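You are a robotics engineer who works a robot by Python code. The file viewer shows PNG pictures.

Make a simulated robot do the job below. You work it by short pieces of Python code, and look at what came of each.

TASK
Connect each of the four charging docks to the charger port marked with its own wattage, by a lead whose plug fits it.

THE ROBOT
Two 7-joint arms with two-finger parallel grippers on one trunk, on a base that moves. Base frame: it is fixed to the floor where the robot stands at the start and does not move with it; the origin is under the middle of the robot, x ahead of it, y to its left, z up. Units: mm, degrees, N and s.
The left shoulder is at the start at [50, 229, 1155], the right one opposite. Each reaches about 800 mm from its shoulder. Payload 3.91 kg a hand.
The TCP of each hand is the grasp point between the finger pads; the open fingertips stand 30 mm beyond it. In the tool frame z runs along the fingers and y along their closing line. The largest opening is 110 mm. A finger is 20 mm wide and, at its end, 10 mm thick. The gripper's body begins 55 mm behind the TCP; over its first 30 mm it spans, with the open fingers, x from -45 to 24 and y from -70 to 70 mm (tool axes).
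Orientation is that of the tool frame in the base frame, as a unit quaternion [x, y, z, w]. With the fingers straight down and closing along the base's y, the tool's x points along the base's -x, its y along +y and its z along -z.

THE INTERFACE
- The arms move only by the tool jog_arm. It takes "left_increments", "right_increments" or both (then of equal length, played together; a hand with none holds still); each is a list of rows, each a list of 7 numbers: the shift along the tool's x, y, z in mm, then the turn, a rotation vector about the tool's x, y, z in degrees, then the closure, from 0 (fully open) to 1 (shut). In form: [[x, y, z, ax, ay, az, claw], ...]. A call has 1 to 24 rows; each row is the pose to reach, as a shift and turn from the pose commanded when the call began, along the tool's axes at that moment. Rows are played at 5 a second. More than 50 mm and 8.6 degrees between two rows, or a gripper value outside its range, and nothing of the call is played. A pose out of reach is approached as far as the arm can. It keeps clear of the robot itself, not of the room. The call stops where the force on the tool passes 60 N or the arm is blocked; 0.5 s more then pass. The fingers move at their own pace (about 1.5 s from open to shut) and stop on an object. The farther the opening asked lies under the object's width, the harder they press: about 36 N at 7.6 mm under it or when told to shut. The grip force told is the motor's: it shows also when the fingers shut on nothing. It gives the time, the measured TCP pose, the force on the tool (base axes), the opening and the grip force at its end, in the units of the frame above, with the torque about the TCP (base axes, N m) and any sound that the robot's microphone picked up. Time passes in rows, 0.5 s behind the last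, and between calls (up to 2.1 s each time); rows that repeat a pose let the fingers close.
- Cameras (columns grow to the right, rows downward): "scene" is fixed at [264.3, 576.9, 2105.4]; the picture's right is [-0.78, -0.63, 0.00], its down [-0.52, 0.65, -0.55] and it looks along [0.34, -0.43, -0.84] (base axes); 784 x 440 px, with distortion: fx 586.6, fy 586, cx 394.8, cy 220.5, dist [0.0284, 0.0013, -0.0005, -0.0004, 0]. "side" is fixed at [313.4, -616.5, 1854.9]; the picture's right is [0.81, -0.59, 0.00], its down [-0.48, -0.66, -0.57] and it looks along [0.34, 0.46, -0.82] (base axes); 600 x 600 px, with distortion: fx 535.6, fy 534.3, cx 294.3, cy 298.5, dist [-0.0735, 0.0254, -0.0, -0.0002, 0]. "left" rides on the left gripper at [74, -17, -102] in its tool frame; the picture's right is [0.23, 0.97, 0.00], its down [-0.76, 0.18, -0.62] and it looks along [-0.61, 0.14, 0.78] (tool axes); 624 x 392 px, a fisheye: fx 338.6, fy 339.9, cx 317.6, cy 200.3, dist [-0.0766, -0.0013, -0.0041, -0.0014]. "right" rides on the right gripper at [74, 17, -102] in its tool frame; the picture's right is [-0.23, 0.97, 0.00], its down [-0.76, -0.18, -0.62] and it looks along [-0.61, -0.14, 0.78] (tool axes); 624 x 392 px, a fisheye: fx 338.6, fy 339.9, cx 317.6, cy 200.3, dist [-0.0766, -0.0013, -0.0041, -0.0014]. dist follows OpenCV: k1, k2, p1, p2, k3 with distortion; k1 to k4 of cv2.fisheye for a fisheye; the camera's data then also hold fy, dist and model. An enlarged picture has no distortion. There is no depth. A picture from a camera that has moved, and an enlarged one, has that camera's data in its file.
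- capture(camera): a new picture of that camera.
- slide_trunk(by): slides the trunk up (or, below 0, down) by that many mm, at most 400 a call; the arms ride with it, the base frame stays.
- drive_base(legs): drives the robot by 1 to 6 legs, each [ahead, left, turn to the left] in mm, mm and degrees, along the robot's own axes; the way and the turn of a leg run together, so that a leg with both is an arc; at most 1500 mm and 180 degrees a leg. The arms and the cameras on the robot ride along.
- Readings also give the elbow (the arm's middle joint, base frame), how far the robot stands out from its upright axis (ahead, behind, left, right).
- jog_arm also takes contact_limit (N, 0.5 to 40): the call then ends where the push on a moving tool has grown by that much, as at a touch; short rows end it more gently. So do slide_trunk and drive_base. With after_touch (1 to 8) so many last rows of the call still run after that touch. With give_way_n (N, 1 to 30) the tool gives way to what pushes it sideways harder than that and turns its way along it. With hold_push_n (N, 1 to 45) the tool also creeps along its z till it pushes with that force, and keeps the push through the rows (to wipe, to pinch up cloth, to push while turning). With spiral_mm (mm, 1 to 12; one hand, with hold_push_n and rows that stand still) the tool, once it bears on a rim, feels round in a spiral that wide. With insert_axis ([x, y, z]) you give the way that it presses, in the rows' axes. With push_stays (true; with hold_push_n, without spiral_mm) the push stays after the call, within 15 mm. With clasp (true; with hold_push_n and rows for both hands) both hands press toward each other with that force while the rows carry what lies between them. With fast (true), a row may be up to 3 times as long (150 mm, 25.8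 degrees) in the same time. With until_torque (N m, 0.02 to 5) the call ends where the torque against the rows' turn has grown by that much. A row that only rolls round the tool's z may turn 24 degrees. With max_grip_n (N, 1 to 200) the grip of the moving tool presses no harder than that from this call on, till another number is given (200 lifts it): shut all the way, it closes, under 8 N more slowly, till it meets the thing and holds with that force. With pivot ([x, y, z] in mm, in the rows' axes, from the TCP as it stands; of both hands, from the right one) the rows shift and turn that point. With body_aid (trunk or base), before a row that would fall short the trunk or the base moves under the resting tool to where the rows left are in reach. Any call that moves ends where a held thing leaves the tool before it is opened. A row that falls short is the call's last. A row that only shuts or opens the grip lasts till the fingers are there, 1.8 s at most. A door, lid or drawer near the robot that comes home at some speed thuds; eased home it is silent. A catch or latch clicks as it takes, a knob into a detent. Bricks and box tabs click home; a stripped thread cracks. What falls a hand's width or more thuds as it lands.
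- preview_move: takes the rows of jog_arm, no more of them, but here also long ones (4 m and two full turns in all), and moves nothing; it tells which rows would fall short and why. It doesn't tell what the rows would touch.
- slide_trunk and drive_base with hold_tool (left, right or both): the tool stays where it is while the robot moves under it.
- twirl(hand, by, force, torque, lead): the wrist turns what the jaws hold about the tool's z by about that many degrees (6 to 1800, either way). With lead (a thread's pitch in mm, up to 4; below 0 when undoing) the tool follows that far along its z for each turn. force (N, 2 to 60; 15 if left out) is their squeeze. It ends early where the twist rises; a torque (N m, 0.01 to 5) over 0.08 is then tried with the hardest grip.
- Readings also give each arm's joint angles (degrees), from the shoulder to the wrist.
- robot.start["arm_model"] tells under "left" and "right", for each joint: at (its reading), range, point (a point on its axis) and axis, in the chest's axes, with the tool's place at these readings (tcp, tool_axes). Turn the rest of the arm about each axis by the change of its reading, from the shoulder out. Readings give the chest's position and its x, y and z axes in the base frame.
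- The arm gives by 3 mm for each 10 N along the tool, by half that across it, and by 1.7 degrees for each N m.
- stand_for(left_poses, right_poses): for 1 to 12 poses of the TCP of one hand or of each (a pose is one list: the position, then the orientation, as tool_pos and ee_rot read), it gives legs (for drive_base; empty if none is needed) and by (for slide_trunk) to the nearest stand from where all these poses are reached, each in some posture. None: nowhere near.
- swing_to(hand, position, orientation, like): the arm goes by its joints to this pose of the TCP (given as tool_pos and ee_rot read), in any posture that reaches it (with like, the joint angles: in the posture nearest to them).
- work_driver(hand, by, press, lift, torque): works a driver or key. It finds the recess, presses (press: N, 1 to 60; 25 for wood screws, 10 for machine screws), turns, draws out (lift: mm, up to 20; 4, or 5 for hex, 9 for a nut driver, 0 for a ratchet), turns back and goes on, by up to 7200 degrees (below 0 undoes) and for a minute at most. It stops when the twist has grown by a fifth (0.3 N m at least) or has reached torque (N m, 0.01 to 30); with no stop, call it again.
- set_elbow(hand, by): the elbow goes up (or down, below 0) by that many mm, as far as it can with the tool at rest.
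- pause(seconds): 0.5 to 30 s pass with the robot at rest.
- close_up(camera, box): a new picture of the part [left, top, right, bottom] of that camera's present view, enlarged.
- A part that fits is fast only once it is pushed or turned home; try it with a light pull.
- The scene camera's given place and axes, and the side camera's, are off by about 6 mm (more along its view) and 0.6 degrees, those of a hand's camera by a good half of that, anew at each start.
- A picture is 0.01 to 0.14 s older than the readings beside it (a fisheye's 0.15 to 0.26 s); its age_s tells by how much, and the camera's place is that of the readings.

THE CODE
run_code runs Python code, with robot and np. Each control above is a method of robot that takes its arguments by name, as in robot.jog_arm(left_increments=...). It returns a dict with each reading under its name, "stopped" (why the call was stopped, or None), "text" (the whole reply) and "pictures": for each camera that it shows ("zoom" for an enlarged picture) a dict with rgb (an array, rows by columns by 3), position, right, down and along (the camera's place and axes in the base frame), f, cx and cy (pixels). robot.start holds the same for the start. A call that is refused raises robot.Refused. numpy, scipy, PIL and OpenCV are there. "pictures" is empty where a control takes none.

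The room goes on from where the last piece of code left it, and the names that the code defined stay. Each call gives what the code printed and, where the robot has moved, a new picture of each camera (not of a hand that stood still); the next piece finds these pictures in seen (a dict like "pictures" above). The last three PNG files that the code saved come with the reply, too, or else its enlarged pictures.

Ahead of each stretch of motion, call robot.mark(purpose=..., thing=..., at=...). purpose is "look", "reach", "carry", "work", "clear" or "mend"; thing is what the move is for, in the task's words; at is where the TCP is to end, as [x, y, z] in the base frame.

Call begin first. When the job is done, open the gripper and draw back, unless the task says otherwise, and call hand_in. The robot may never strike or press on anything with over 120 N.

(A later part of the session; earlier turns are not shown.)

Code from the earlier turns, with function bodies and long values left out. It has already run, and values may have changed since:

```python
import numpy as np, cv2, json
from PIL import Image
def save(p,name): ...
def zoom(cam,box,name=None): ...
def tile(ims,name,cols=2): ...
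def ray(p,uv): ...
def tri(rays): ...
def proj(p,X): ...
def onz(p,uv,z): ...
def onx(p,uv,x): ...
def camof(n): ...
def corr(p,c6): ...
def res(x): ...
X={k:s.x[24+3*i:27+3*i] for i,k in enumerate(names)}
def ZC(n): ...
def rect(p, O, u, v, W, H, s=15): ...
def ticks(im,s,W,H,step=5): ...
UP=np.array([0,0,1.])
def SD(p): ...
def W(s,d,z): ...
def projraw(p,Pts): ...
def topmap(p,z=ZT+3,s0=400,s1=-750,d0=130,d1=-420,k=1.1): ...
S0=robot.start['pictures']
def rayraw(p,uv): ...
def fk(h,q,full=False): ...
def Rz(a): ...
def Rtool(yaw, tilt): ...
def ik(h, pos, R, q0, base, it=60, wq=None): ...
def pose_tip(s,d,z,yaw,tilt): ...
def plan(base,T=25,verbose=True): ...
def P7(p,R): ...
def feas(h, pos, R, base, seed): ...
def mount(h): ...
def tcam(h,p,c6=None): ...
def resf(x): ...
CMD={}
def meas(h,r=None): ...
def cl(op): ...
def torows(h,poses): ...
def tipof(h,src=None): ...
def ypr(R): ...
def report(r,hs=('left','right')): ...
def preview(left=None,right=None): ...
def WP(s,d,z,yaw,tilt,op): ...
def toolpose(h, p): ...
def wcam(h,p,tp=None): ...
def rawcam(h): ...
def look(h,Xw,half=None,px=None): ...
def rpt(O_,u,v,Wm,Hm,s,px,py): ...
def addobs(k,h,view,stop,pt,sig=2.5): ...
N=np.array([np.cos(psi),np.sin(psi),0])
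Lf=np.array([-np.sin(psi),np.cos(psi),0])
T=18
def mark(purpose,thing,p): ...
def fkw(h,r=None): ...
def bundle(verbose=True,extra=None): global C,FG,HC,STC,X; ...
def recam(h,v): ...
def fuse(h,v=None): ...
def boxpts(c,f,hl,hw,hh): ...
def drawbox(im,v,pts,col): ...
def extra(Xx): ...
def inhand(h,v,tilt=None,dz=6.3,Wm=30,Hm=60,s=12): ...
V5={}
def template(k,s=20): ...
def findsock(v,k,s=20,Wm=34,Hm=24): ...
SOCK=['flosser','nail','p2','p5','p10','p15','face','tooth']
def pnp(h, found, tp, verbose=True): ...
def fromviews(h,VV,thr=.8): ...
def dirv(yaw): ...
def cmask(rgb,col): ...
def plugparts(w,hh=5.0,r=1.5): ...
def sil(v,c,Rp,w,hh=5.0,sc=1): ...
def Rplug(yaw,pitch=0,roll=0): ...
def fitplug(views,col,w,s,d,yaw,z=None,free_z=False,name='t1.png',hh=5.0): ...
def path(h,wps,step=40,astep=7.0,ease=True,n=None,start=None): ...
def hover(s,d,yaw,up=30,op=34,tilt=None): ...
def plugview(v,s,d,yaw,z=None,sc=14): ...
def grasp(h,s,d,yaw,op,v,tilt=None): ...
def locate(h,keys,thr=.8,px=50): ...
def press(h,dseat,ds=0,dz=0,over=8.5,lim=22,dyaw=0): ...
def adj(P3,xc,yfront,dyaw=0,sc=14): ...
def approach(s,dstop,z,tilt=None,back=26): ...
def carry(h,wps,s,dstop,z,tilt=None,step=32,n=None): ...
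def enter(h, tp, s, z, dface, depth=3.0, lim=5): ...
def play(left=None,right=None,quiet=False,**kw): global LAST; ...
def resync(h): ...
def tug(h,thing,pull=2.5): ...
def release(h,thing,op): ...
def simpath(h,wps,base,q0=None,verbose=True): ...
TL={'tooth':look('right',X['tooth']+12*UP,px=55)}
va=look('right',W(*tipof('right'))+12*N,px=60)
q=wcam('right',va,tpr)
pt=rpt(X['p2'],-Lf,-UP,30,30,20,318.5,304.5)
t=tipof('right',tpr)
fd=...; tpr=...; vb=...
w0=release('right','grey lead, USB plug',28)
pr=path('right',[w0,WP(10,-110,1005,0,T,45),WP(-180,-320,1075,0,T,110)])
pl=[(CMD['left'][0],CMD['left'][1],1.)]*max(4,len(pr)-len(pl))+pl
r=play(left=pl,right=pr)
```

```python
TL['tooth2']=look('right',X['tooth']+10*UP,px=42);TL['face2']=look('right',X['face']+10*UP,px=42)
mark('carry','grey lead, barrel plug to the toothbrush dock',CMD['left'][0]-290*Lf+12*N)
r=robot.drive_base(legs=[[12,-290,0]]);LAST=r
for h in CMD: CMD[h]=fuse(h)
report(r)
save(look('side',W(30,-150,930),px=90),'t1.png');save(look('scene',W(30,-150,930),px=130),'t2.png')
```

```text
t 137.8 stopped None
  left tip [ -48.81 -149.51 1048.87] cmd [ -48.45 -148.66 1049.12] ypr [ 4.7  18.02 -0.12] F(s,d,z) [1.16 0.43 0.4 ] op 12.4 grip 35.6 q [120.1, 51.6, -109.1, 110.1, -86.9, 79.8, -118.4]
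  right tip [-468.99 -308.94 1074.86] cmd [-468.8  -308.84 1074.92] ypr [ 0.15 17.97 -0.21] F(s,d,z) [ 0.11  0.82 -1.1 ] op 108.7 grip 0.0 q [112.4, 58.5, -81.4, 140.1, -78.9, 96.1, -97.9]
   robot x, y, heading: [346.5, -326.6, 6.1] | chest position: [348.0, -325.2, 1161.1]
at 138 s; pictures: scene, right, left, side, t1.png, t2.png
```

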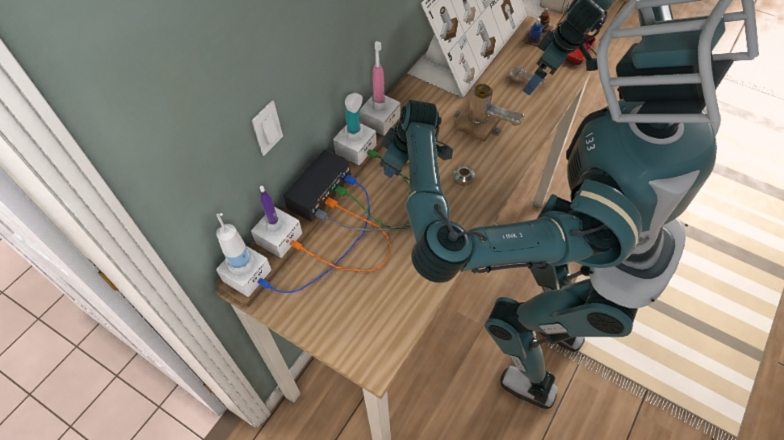

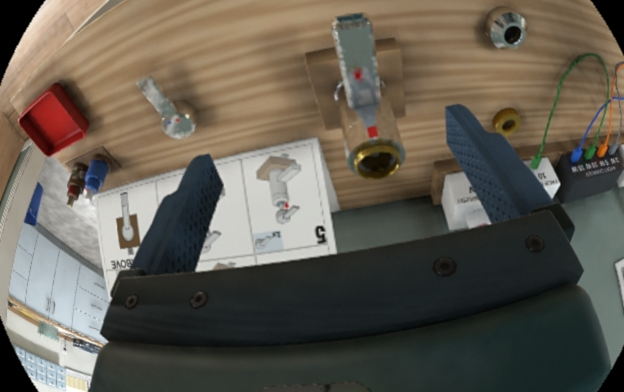

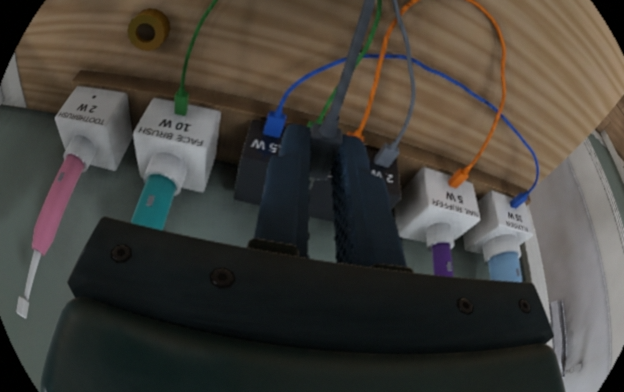

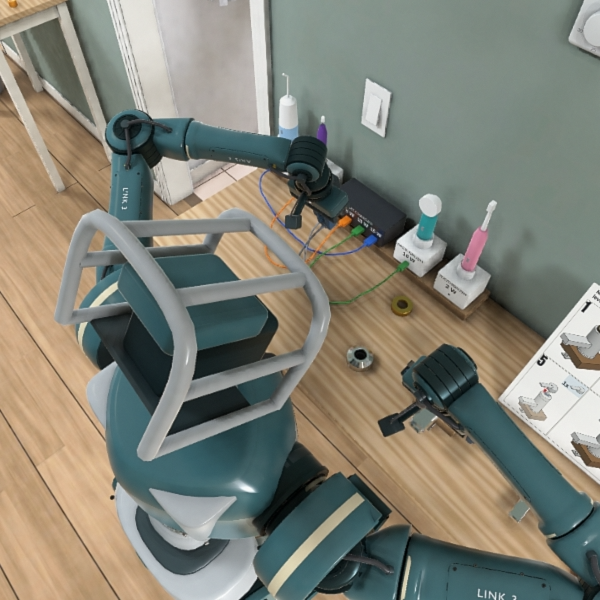

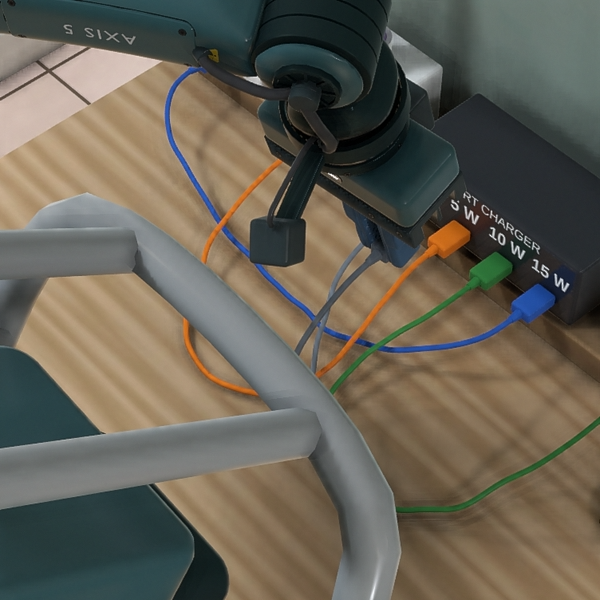

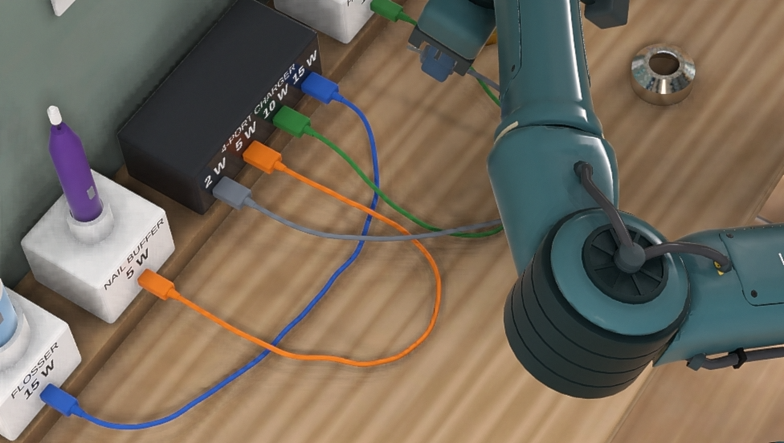

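```python
pl=path('left',[WP(-160,-125,1000,2,T,0),WP(-250,-88,935,0,T,0)],step=28);print(len(pl));preview(left=pl)
mark('carry','grey lead, barrel plug to the toothbrush dock',WP(-285,-33.5,902,0,T,0)[0])
r=play(left=pl)
VV,fd,tpl=locate('left',['tooth'],px=70)
TL['tooth3']=wcam('left',VV['tooth'],tpl);TL['face3']=wcam('left',look('left',X['face']+10*UP,px=70),tpl)
save(look('scene',W(-80,-120,900),px=130),'t2.png')
tile([ticks(rect(TL['tooth3'],X['tooth']+10*UP,-Lf,-UP,96,64,8),8,96,64),ticks(rect(TL['tooth2'],X['tooth']+10*UP,-Lf,-UP,96,64,8),8,96,64)],'t1.png',1)
```

```text
13
every row is in reach
t 140.8 stopped None
  left tip [-250.2   -87.2   934.66] cmd [-250.  -88.  935.] ypr [-0.11 17.96 -0.4 ] F(s,d,z) [-0.42 -0.75  0.7 ] op 12.4 grip 36.2 q [101.9, 14.9, -109.4, 85.7, -94.6, 68.4, -107.3]
   left joints allow a turn about the tool's z of: [60.0, -280.0] | robot x, y, heading: [346.6, -326.9, 6.1] | chest position: [347.3, -326.9, 1161.5]
tooth 0.99; 
 fk [-251.47  -87.61  935.29] cmd [-250.  -88.  935.]
 pnp tip [-248.89  -86.75  935.63] read [-250.95  -87.35  935.02] ypr [-0.01 18.   -0.38] sd [2.09 0.24 1.42] res [0. 0.]
at 141 s; pictures: scene, left, side, t2.png, t1.png
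```

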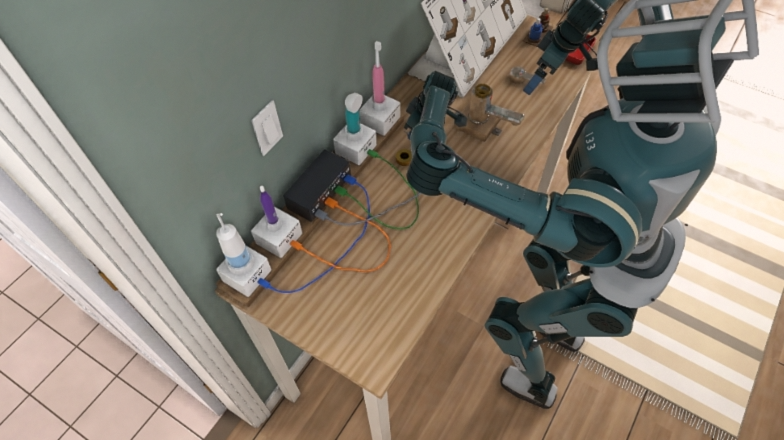

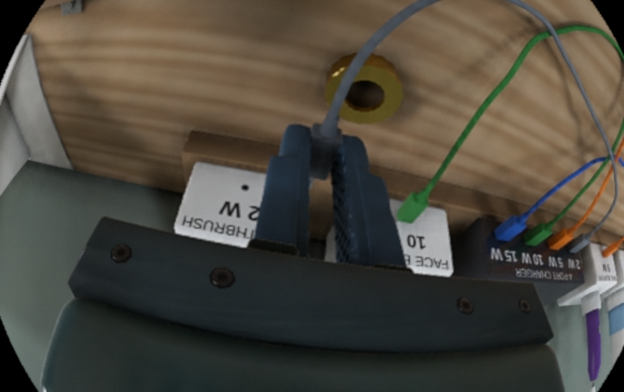

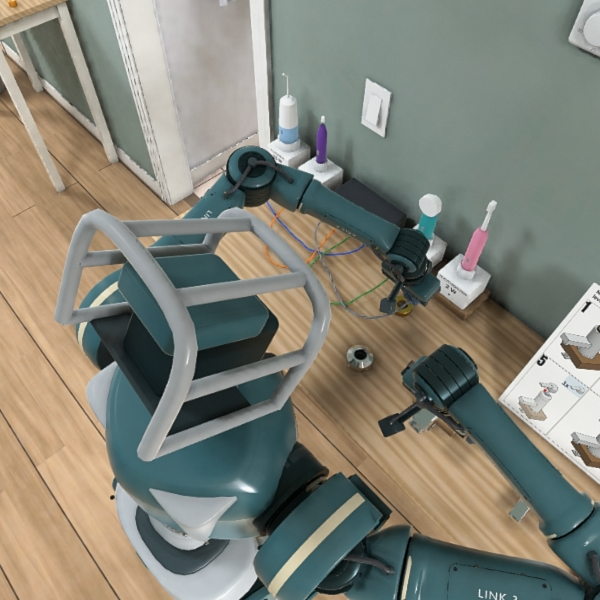

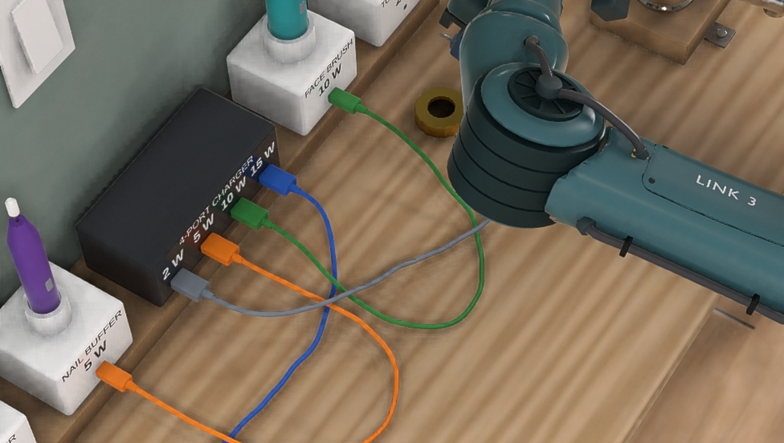

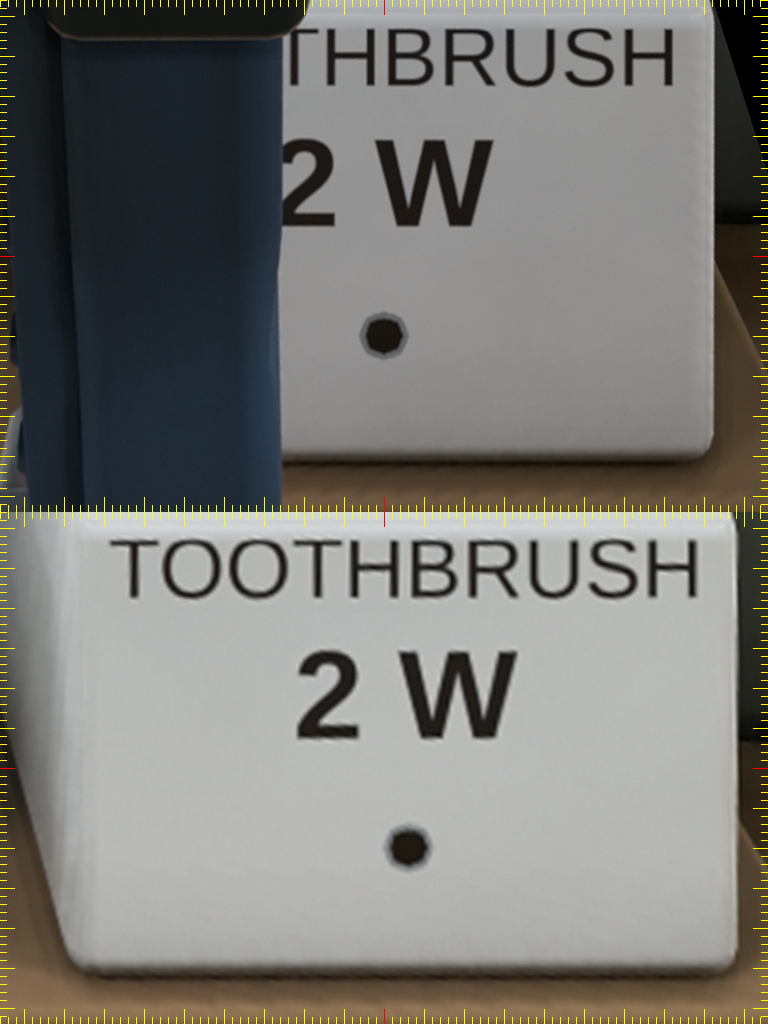

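```python
def mklab(v,k,u,up,Wm,Hm,s=12):
    pt,sc=findsock(v,k);off=-u*Lf+up*UP
    return dict(k=k,off=off,t=rect(v,pt+off,-Lf,-UP,Wm,Hm,s).astype(np.float32).mean(2),sc=sc)
LAB={'t2':mklab(TL['tooth2'],'tooth',-10,19,11,14),'f10':mklab(recam('right',V5['face']),'face',-8,18,18,12),'fW':mklab(recam('right',V5['face']),'face',10,18,16,12)}
print({k:round(l['sc'],2) for k,l in LAB.items()})
def findlab(v,l,s=12):
    Wm=l['t'].shape[1]/s+12;Hm=l['t'].shape[0]/s+12;Xw=X[l['k']]+l['off']
    g=rect(v,Xw,-Lf,-UP,Wm,Hm,s).astype(np.float32).mean(2)
    m=cv2.matchTemplate(g,l['t'],cv2.TM_CCOEFF_NORMED);_,sc,_,(x,y)=cv2.minMaxLoc(m)
    return Xw,rpt(Xw,-Lf,-UP,Wm,Hm,s,x+l['t'].shape[1]/2,y+l['t'].shape[0]/2),sc
Xw,pt,sc=findlab(TL['face3'],LAB['f10']);print(sc)
tpl=pnp('left',fd+[(Xw,TL['face3'],proj(TL['face3'],pt))],tpl)
CMD['left']=(tpl[0],CMD['left'][1])
s,d,z=SD(X['tooth'])
pl=carry('left',[],s+0.5,-33.5,902.1,step=14);print(len(pl))
r=play(left=pl)
def loclab(h,names):
    fd=[]
    for n in names:
        l=LAB[n];v=look(h,X[l['k']]+l['off'],px=50);Xw,pt,sc=findlab(v,l);print(n,round(sc,2),end='; ')
        if sc>.8: fd.append((Xw,v,proj(v,pt)))
    return fd,pnp(h,fd,((v['tp'][0]*2+fkw(h)[0])/3,v['tp'][1]))
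fd,tpl=loclab('left',list(LAB))
va=look('left',W(*tipof('left'))+22*N,px=65);save(va,'t1.png')
tile([ticks(rect(wcam('left',va,tpl),X['tooth']+8*UP,-Lf,-UP,36,44,16),16,36,44),inhand('left',va)],'t2.png',2)
tile([np.repeat(l['t'][...,None],3,2).astype(np.uint8) for l in LAB.values()],'t3.png',3)
```

```text
{'t2': 0.99, 'f10': 1.0, 'fW': 1.0}
0.9921950697898865
 pnp tip [-248.9   -86.69  935.52] read [-248.89  -86.75  935.63] ypr [ 0.01 18.01 -0.41] sd [0.3  0.24 0.26] res [-0.1  0.2  0.1 -0.2]
11
t 143.3 stopped None
  left tip [-286.4   -35.17  901.7 ] cmd [-284.71  -33.5   902.1 ] ypr [ 0.07 18.21  0.02] F(s,d,z) [ 0.   0.  -0.8] op 12.4 grip 35.8 q [94.8, 3.4, -109.1, 63.4, -93.8, 66.5, -117.0]
   left joints allow a turn about the tool's z of: [50.0, -290.0] | robot x, y, heading: [346.6, -326.9, 6.1] | chest position: [347.3, -327.0, 1161.5]
t2 0.98; f10 1.0; fW 0.99;  pnp tip [-285.58  -33.94  902.21] read [-286.59  -34.24  901.39] ypr [ 0.07 18.25 -0.01] sd [0.28 0.13 0.19] res [-0.   0.3  0.1 -0.  -0.1 -0.3]
at 143 s; pictures: scene, left, side, t1.png, t2.png, t3.png
```

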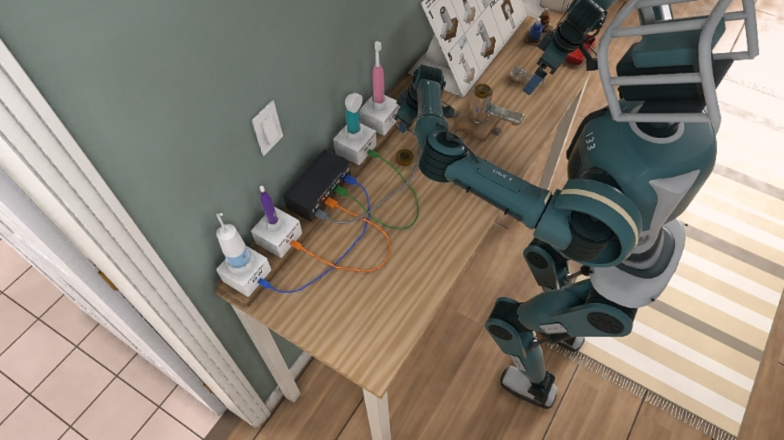

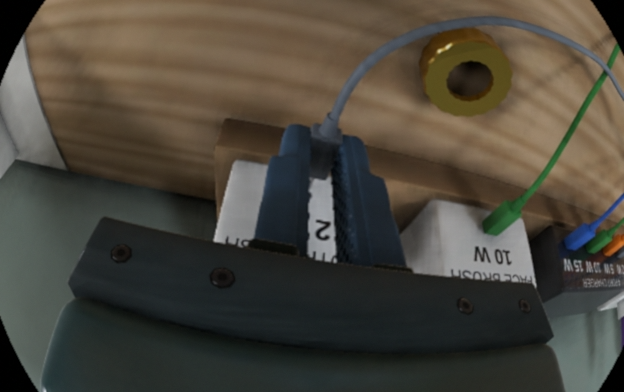

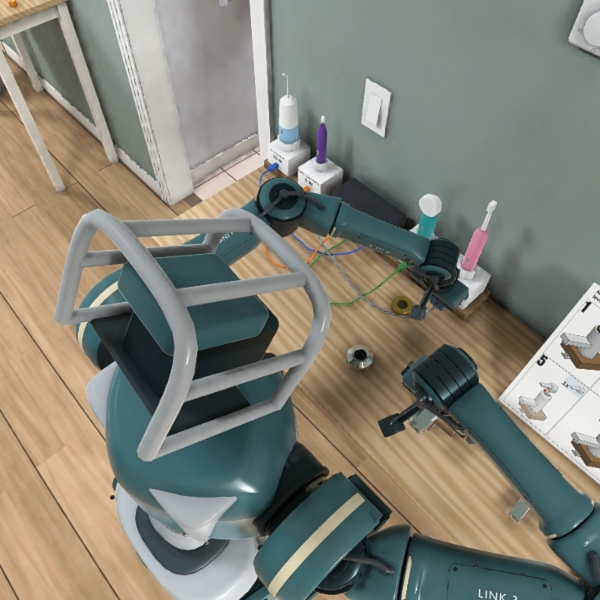

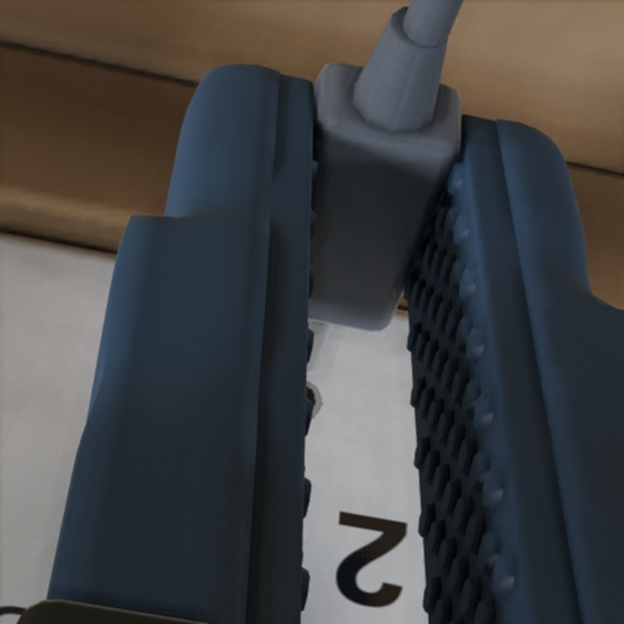

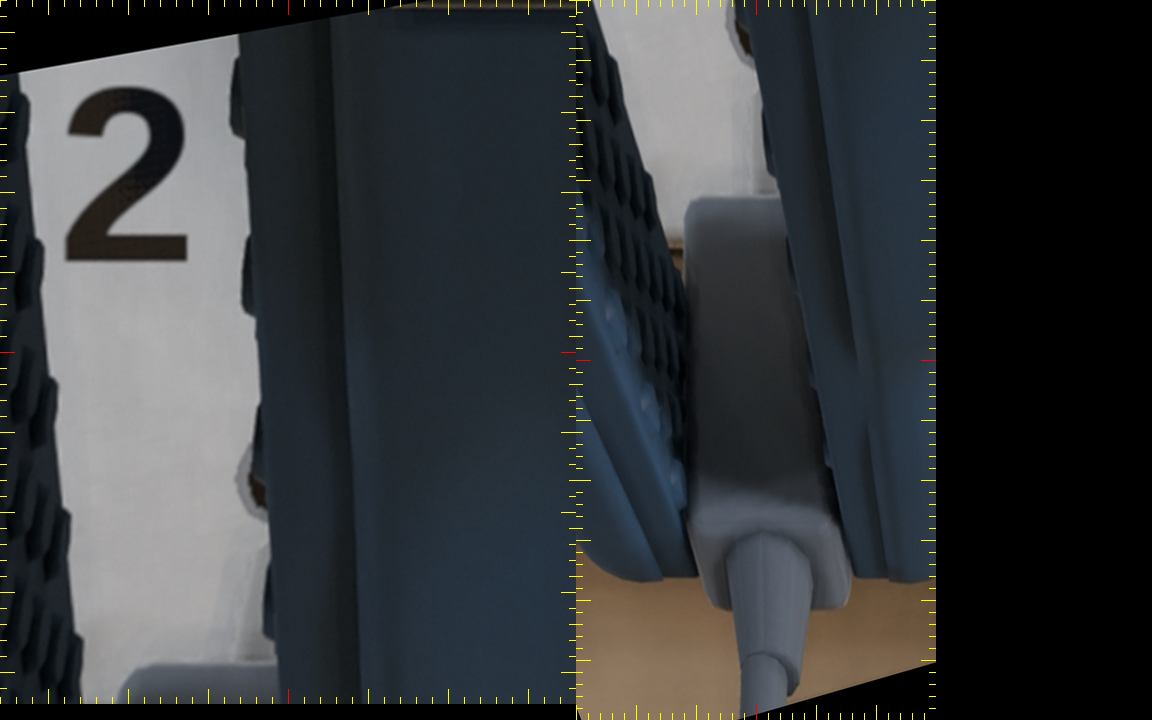

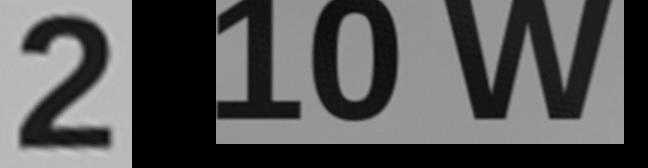

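```python
mark('work','grey lead, barrel plug into the toothbrush dock',WP(-284.6,-13.5,902,0,T,0)[0])
r,vb=enter('left',tpl,-284.5,902.1,-27.5,lim=6);save(vb,'t1.png')
fd,tpl=loclab('left',list(LAB))
tile([ticks(rect(wcam('left',vb,tpl),X['tooth'],-Lf,-UP,24,16,30),30,24,16)],'t2.png',1)
```

```text
t 144.9 stopped None
  left tip [-286.4   -26.51  901.  ] cmd [-284.5  -24.5  902.1] ypr [-0.31 18.2  -0.15] F(s,d,z) [-1.93 -1.62 -0.2 ] op 12.4 grip 35.9 q [94.2, 2.7, -108.7, 60.5, -93.2, 66.4, -119.3]
   left joints allow a turn about the tool's z of: [50.0, -290.0] | robot x, y, heading: [346.5, -326.9, 6.1] | chest position: [347.0, -327.2, 1161.5]
 pic [-286.21  -25.76  900.93] fk [-286.22  -26.    901.71]
t2 0.88; f10 0.99; fW 0.99;  pnp tip [-284.32  -26.5   901.85] read [-286.22  -25.84  901.19] ypr [-0.2  18.23 -0.12] sd [0.27 0.12 0.19] res [ 0.   0.3  0.3 -0.  -0.2 -0.3]
at 145 s; pictures: scene, left, side, t1.png, t2.png
```

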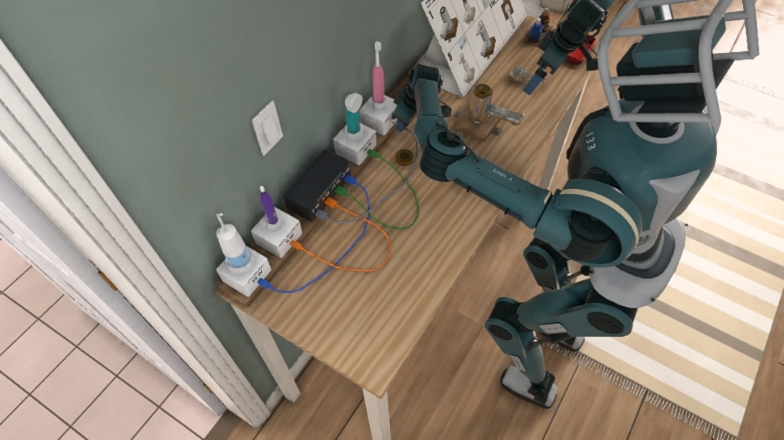

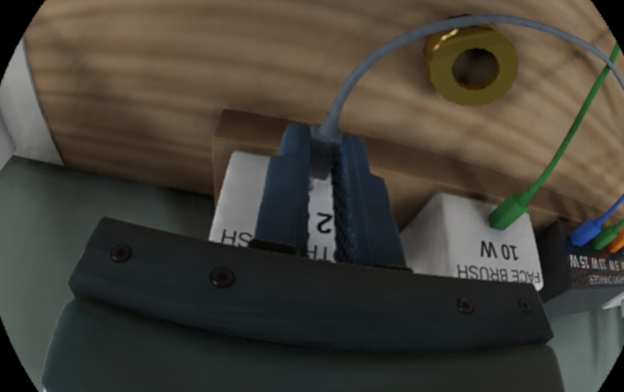

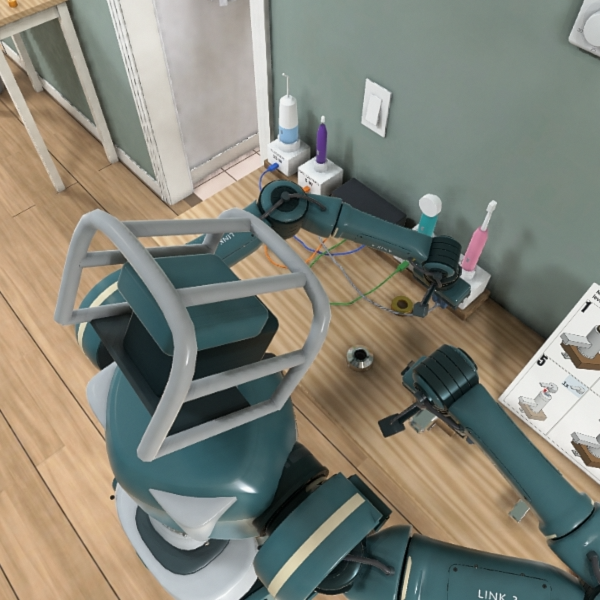

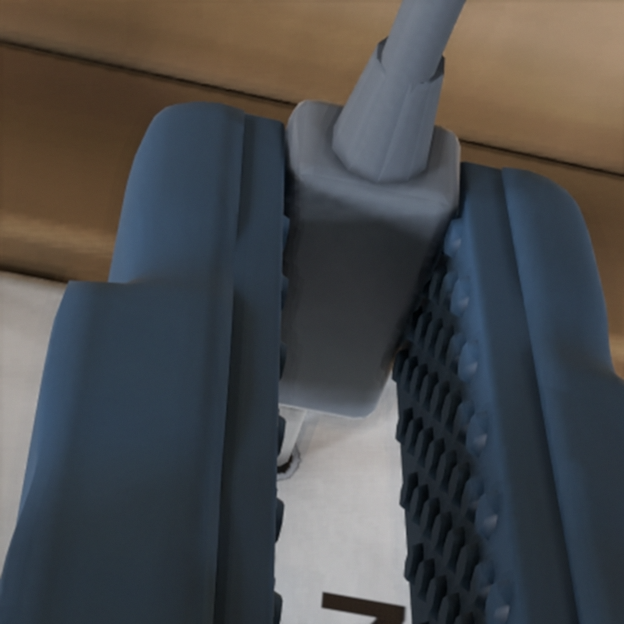

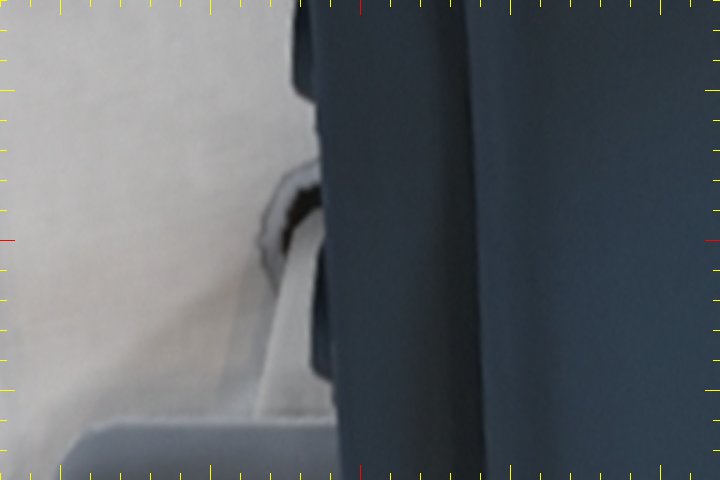

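```python
r,vb=press('left',-13.5,ds=-0.6,dz=0,over=7.5,lim=18);save(vb,'t1.png')
if 'snap' in r['text']:
    r,vb=tug('left','grey lead, barrel plug',pull=3.5);save(vb,'t2.png')
fd,tpl=loclab('left',list(LAB))
```

```text
t 147.7 stopped None
  left tip [-285.69  -14.38  902.68] cmd [-285.1   -6.   902.1] ypr [ 0.1  17.41  0.29] F(s,d,z) [  3.21 -17.15   4.1 ] op 12.4 grip 35.9 q [92.9, 0.1, -107.9, 53.5, -91.5, 67.5, -123.9]
   left joints allow a turn about the tool's z of: [40.0, -290.0] | robot x, y, heading: [346.4, -326.8, 6.1] | chest position: [344.5, -325.7, 1161.3] | heard: snap
 pic [-286.22  -14.14  901.44] fk [-285.01  -15.09  901.59]
t 148.8 stopped None
  left tip [-286.48  -14.07  901.56] cmd [-285.1   -14.98  902.1 ] ypr [-0.06 18.56 -0.09] F(s,d,z) [-2.69  3.42  1.2 ] op 12.4 grip 36.1 q [93.4, 1.3, -108.3, 56.5, -92.8, 66.4, -121.7]
   left joints allow a turn about the tool's z of: [50.0, -290.0] | robot x, y, heading: [346.7, -326.9, 6.1] | chest position: [348.8, -326.2, 1162.1]
 pic [-286.11  -14.27  901.18] fk [-285.68  -13.7   901.65]
t2 0.39; f10 0.99; fW 0.99;  pnp tip [-285.05  -14.52  902.24] read [-285.98  -14.05  901.34] ypr [-0.02 18.56 -0.08] sd [0.8  1.02 0.6 ] res [ 0.1 -0.4 -0.1  0.4]
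at 149 s; pictures: scene, left, side, t1.png, t2.png
```

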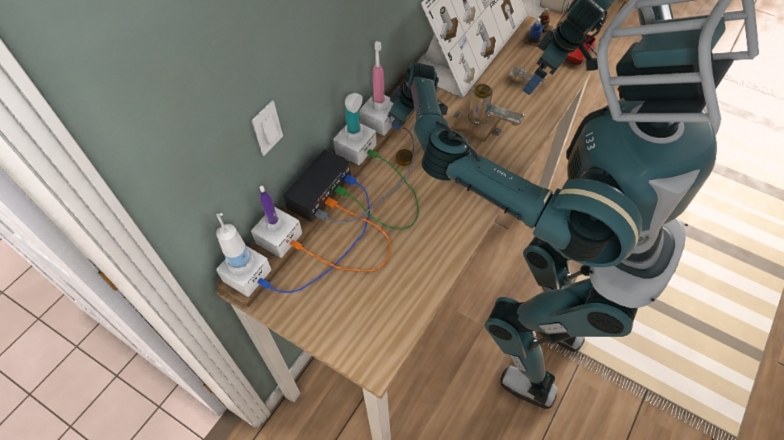

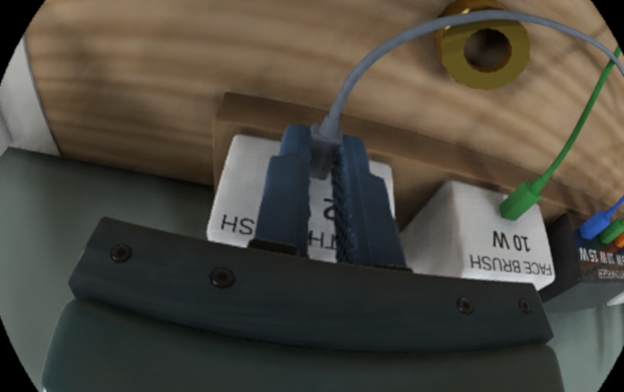

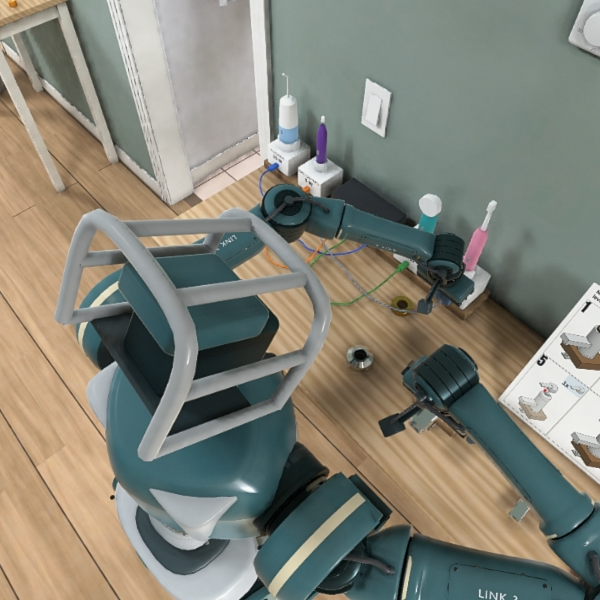

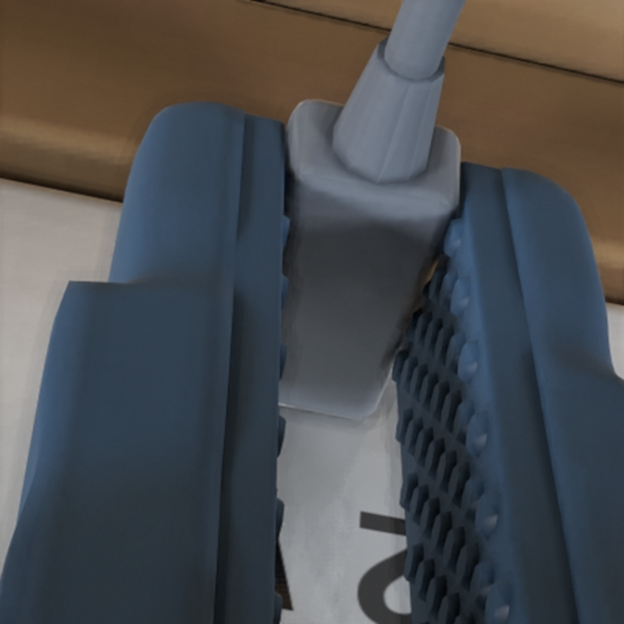

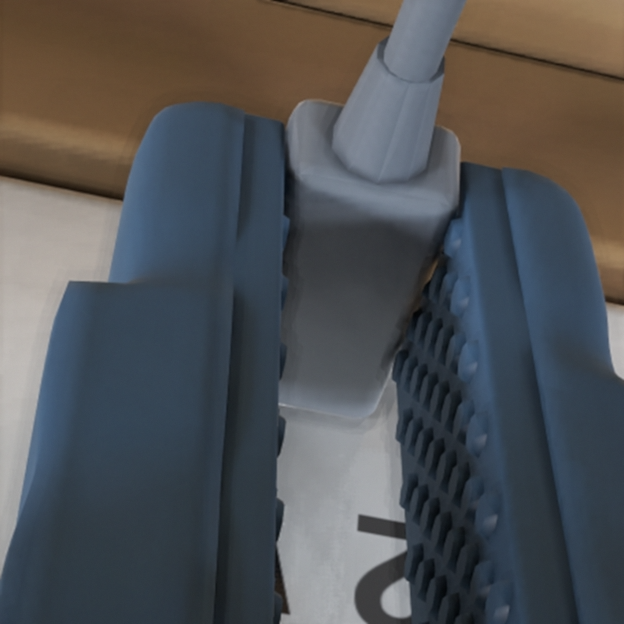

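```python
w0=release('left','grey lead, barrel plug',26)
pl=path('left',[w0,WP(-245,-105,1000,0,T,50),WP(-60,-260,1070,0,T,110)]);preview(left=pl)
mark('clear','grey lead, barrel plug',pl[-1][0])
r=play(left=pl)
ims=[look('side',W(225,-10,915),px=50)['rgb'],look('side',W(0,-10,915),px=50)['rgb'],look('side',W(-225,-10,915),px=55)['rgb']]
tile(ims,'t1.png',3)
ims=[look('scene',W(225,-10,915),px=65)['rgb'],look('scene',W(0,-10,915),px=65)['rgb'],look('scene',W(-225,-10,915),px=65)['rgb']]
tile(ims,'t2.png',1)
ims=[look('left',X[k]-12*N,px=32)['rgb'] for k in SOCK]
tile([cv2.resize(np.ascontiguousarray(i[::-1,::-1]),(380,380),interpolation=cv2.INTER_AREA) for i in ims],'t3.png',4)
```

```text
every row is in reach
t 152.6 stopped None
  left tip [ -61.07 -261.49 1069.12] cmd [ -60. -260. 1070.] ypr [-0.14 18.33  0.16] F(s,d,z) [0.33 0.64 0.3 ] op 109.5 grip 0.0 q [126.7, 61.5, -103.2, 132.7, -81.6, 86.6, -110.2]
   left joints allow a turn about the tool's z of: [60.0, -280.0] | robot x, y, heading: [346.6, -326.9, 6.1] | chest position: [348.2, -326.4, 1161.8]
at 153 s; pictures: scene, left, side, t1.png, t2.png, t3.png
```

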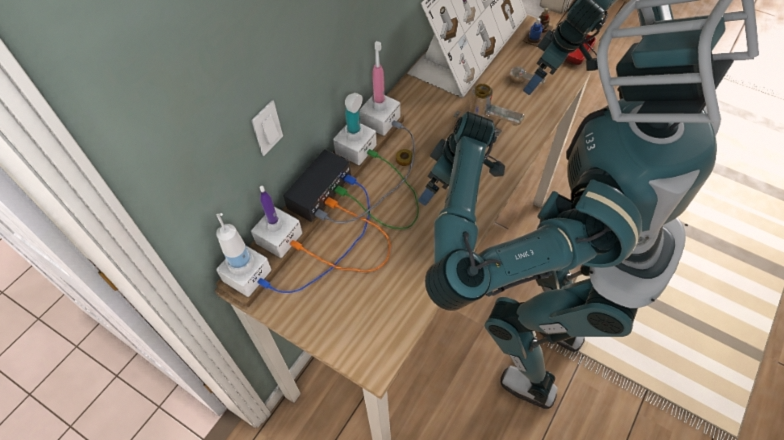

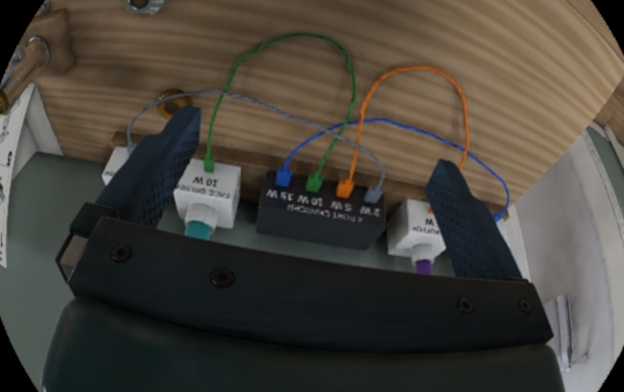

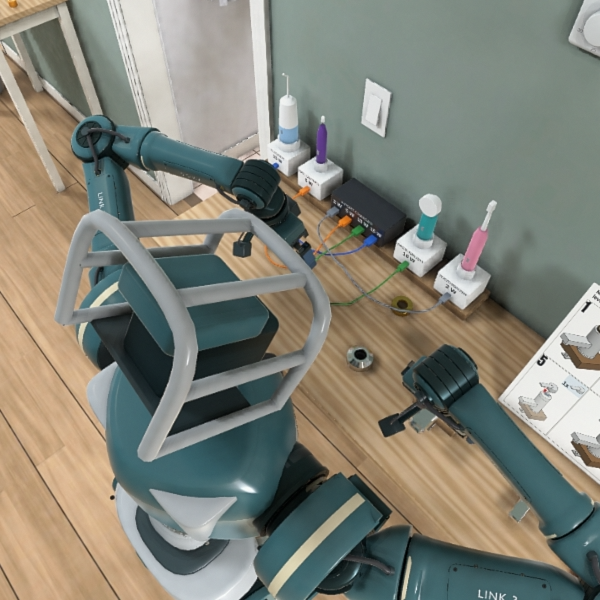

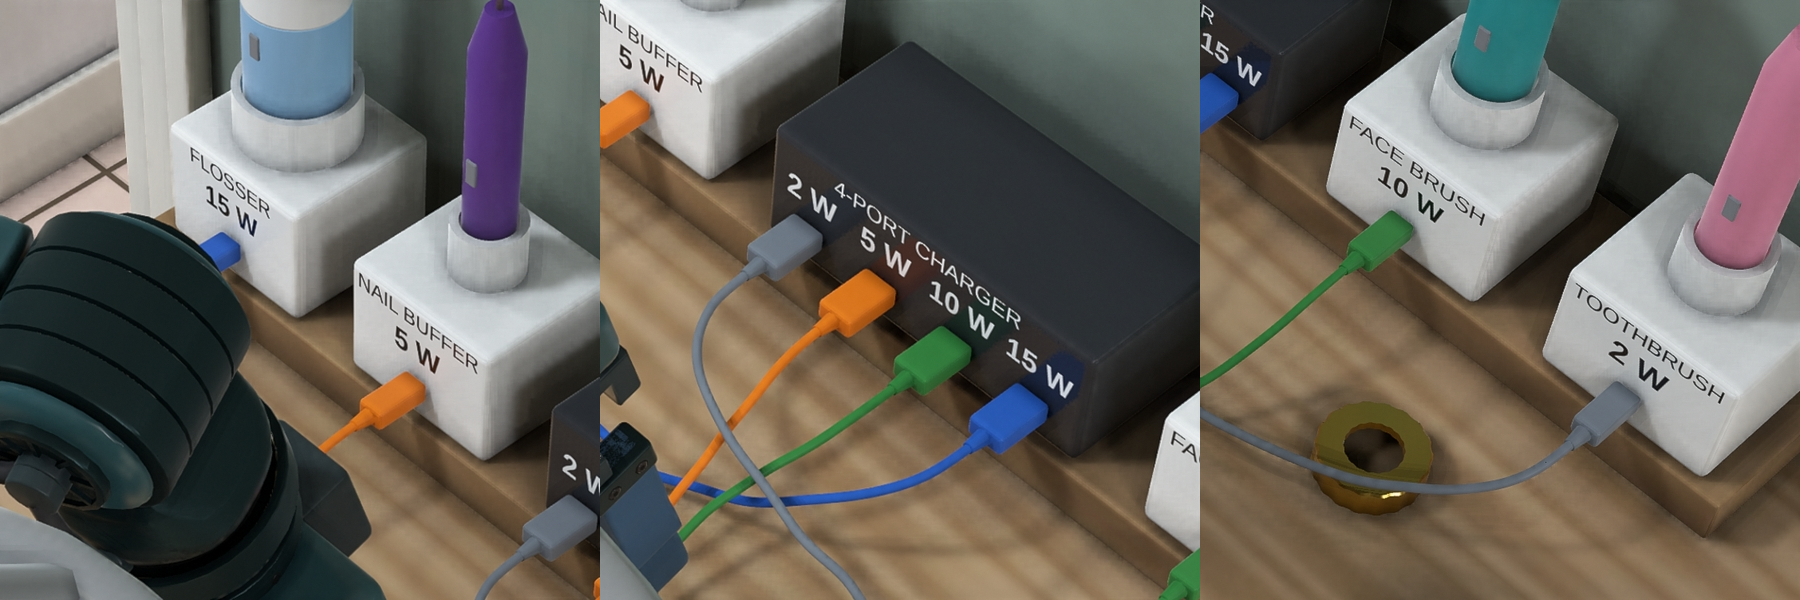

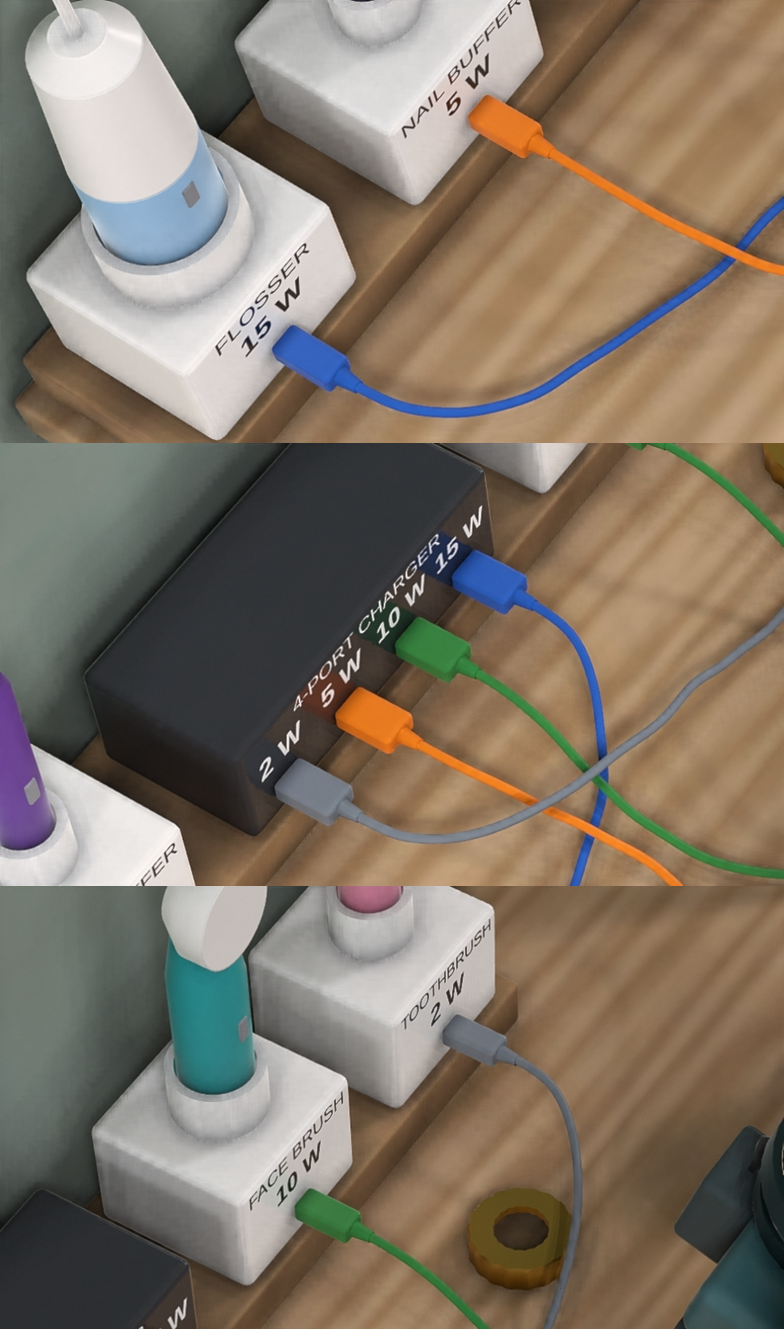

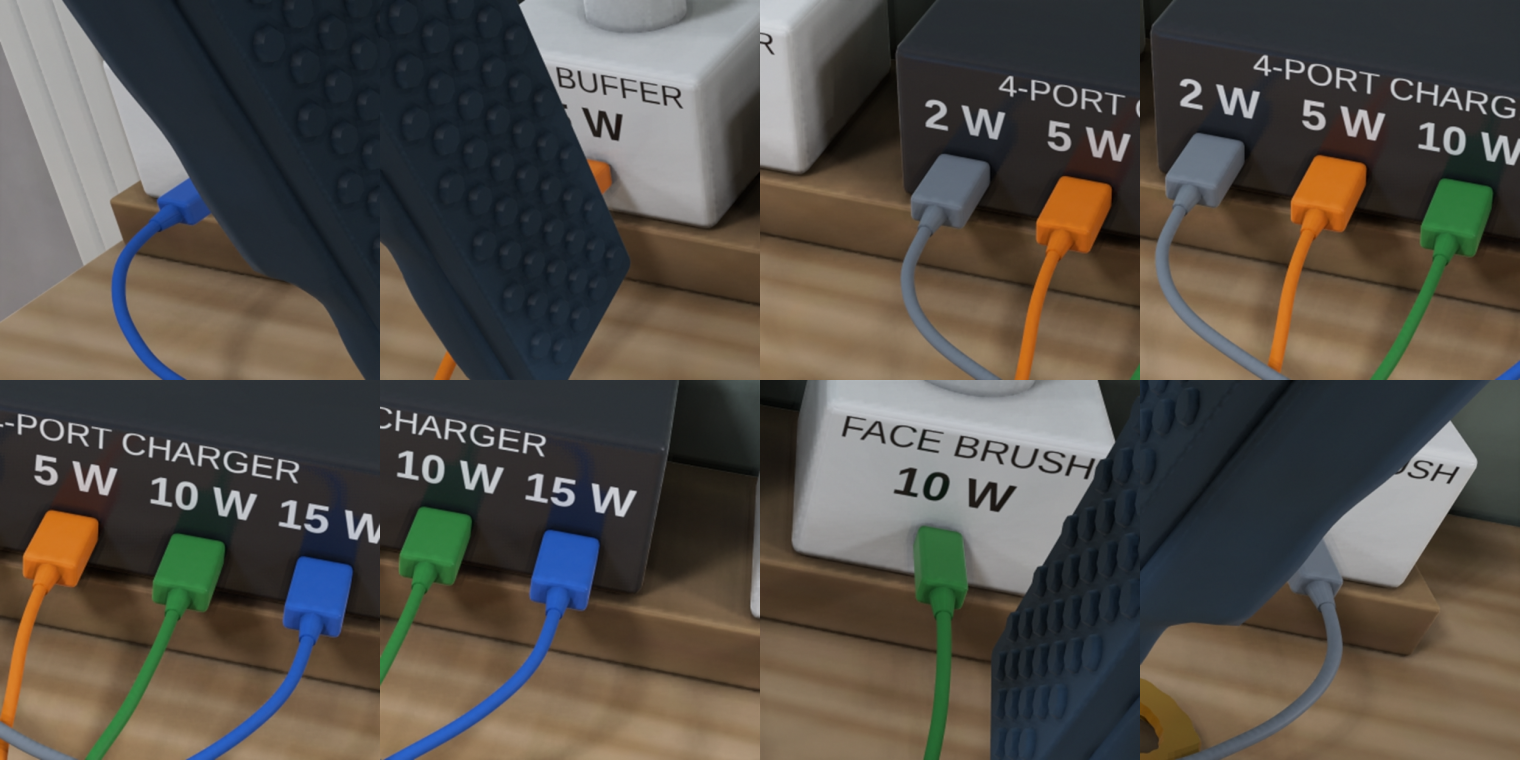

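```python
ims=[]
for k in SOCK:
    v=look('scene',X[k]-14*N,px=30);im=np.ascontiguousarray(v['rgb']).astype(np.uint8).copy()
    cs,_=cv2.findContours((sil(v,X[k]-14*N,Rplug(0),17.5 if k[0]=='p' else 13)>127).astype(np.uint8),0,1);cv2.drawContours(im,cs,-1,(255,0,255),1)
    ims.append(im[60:380,220:570])
tile(ims,'t1.png',4)
now=robot.capture(camera='side')['pictures']['side']['rgb'];now2=robot.capture(camera='scene')['pictures']['scene']['rgb']
a=np.concatenate([S0['side']['rgb'][60:450,250:600],now[60:450,250:600]],1);Image.fromarray(a.astype(np.uint8)).resize((1400,780)).save('t2.png')
```

```text
at 153 s; pictures: t1.png, t2.png
```

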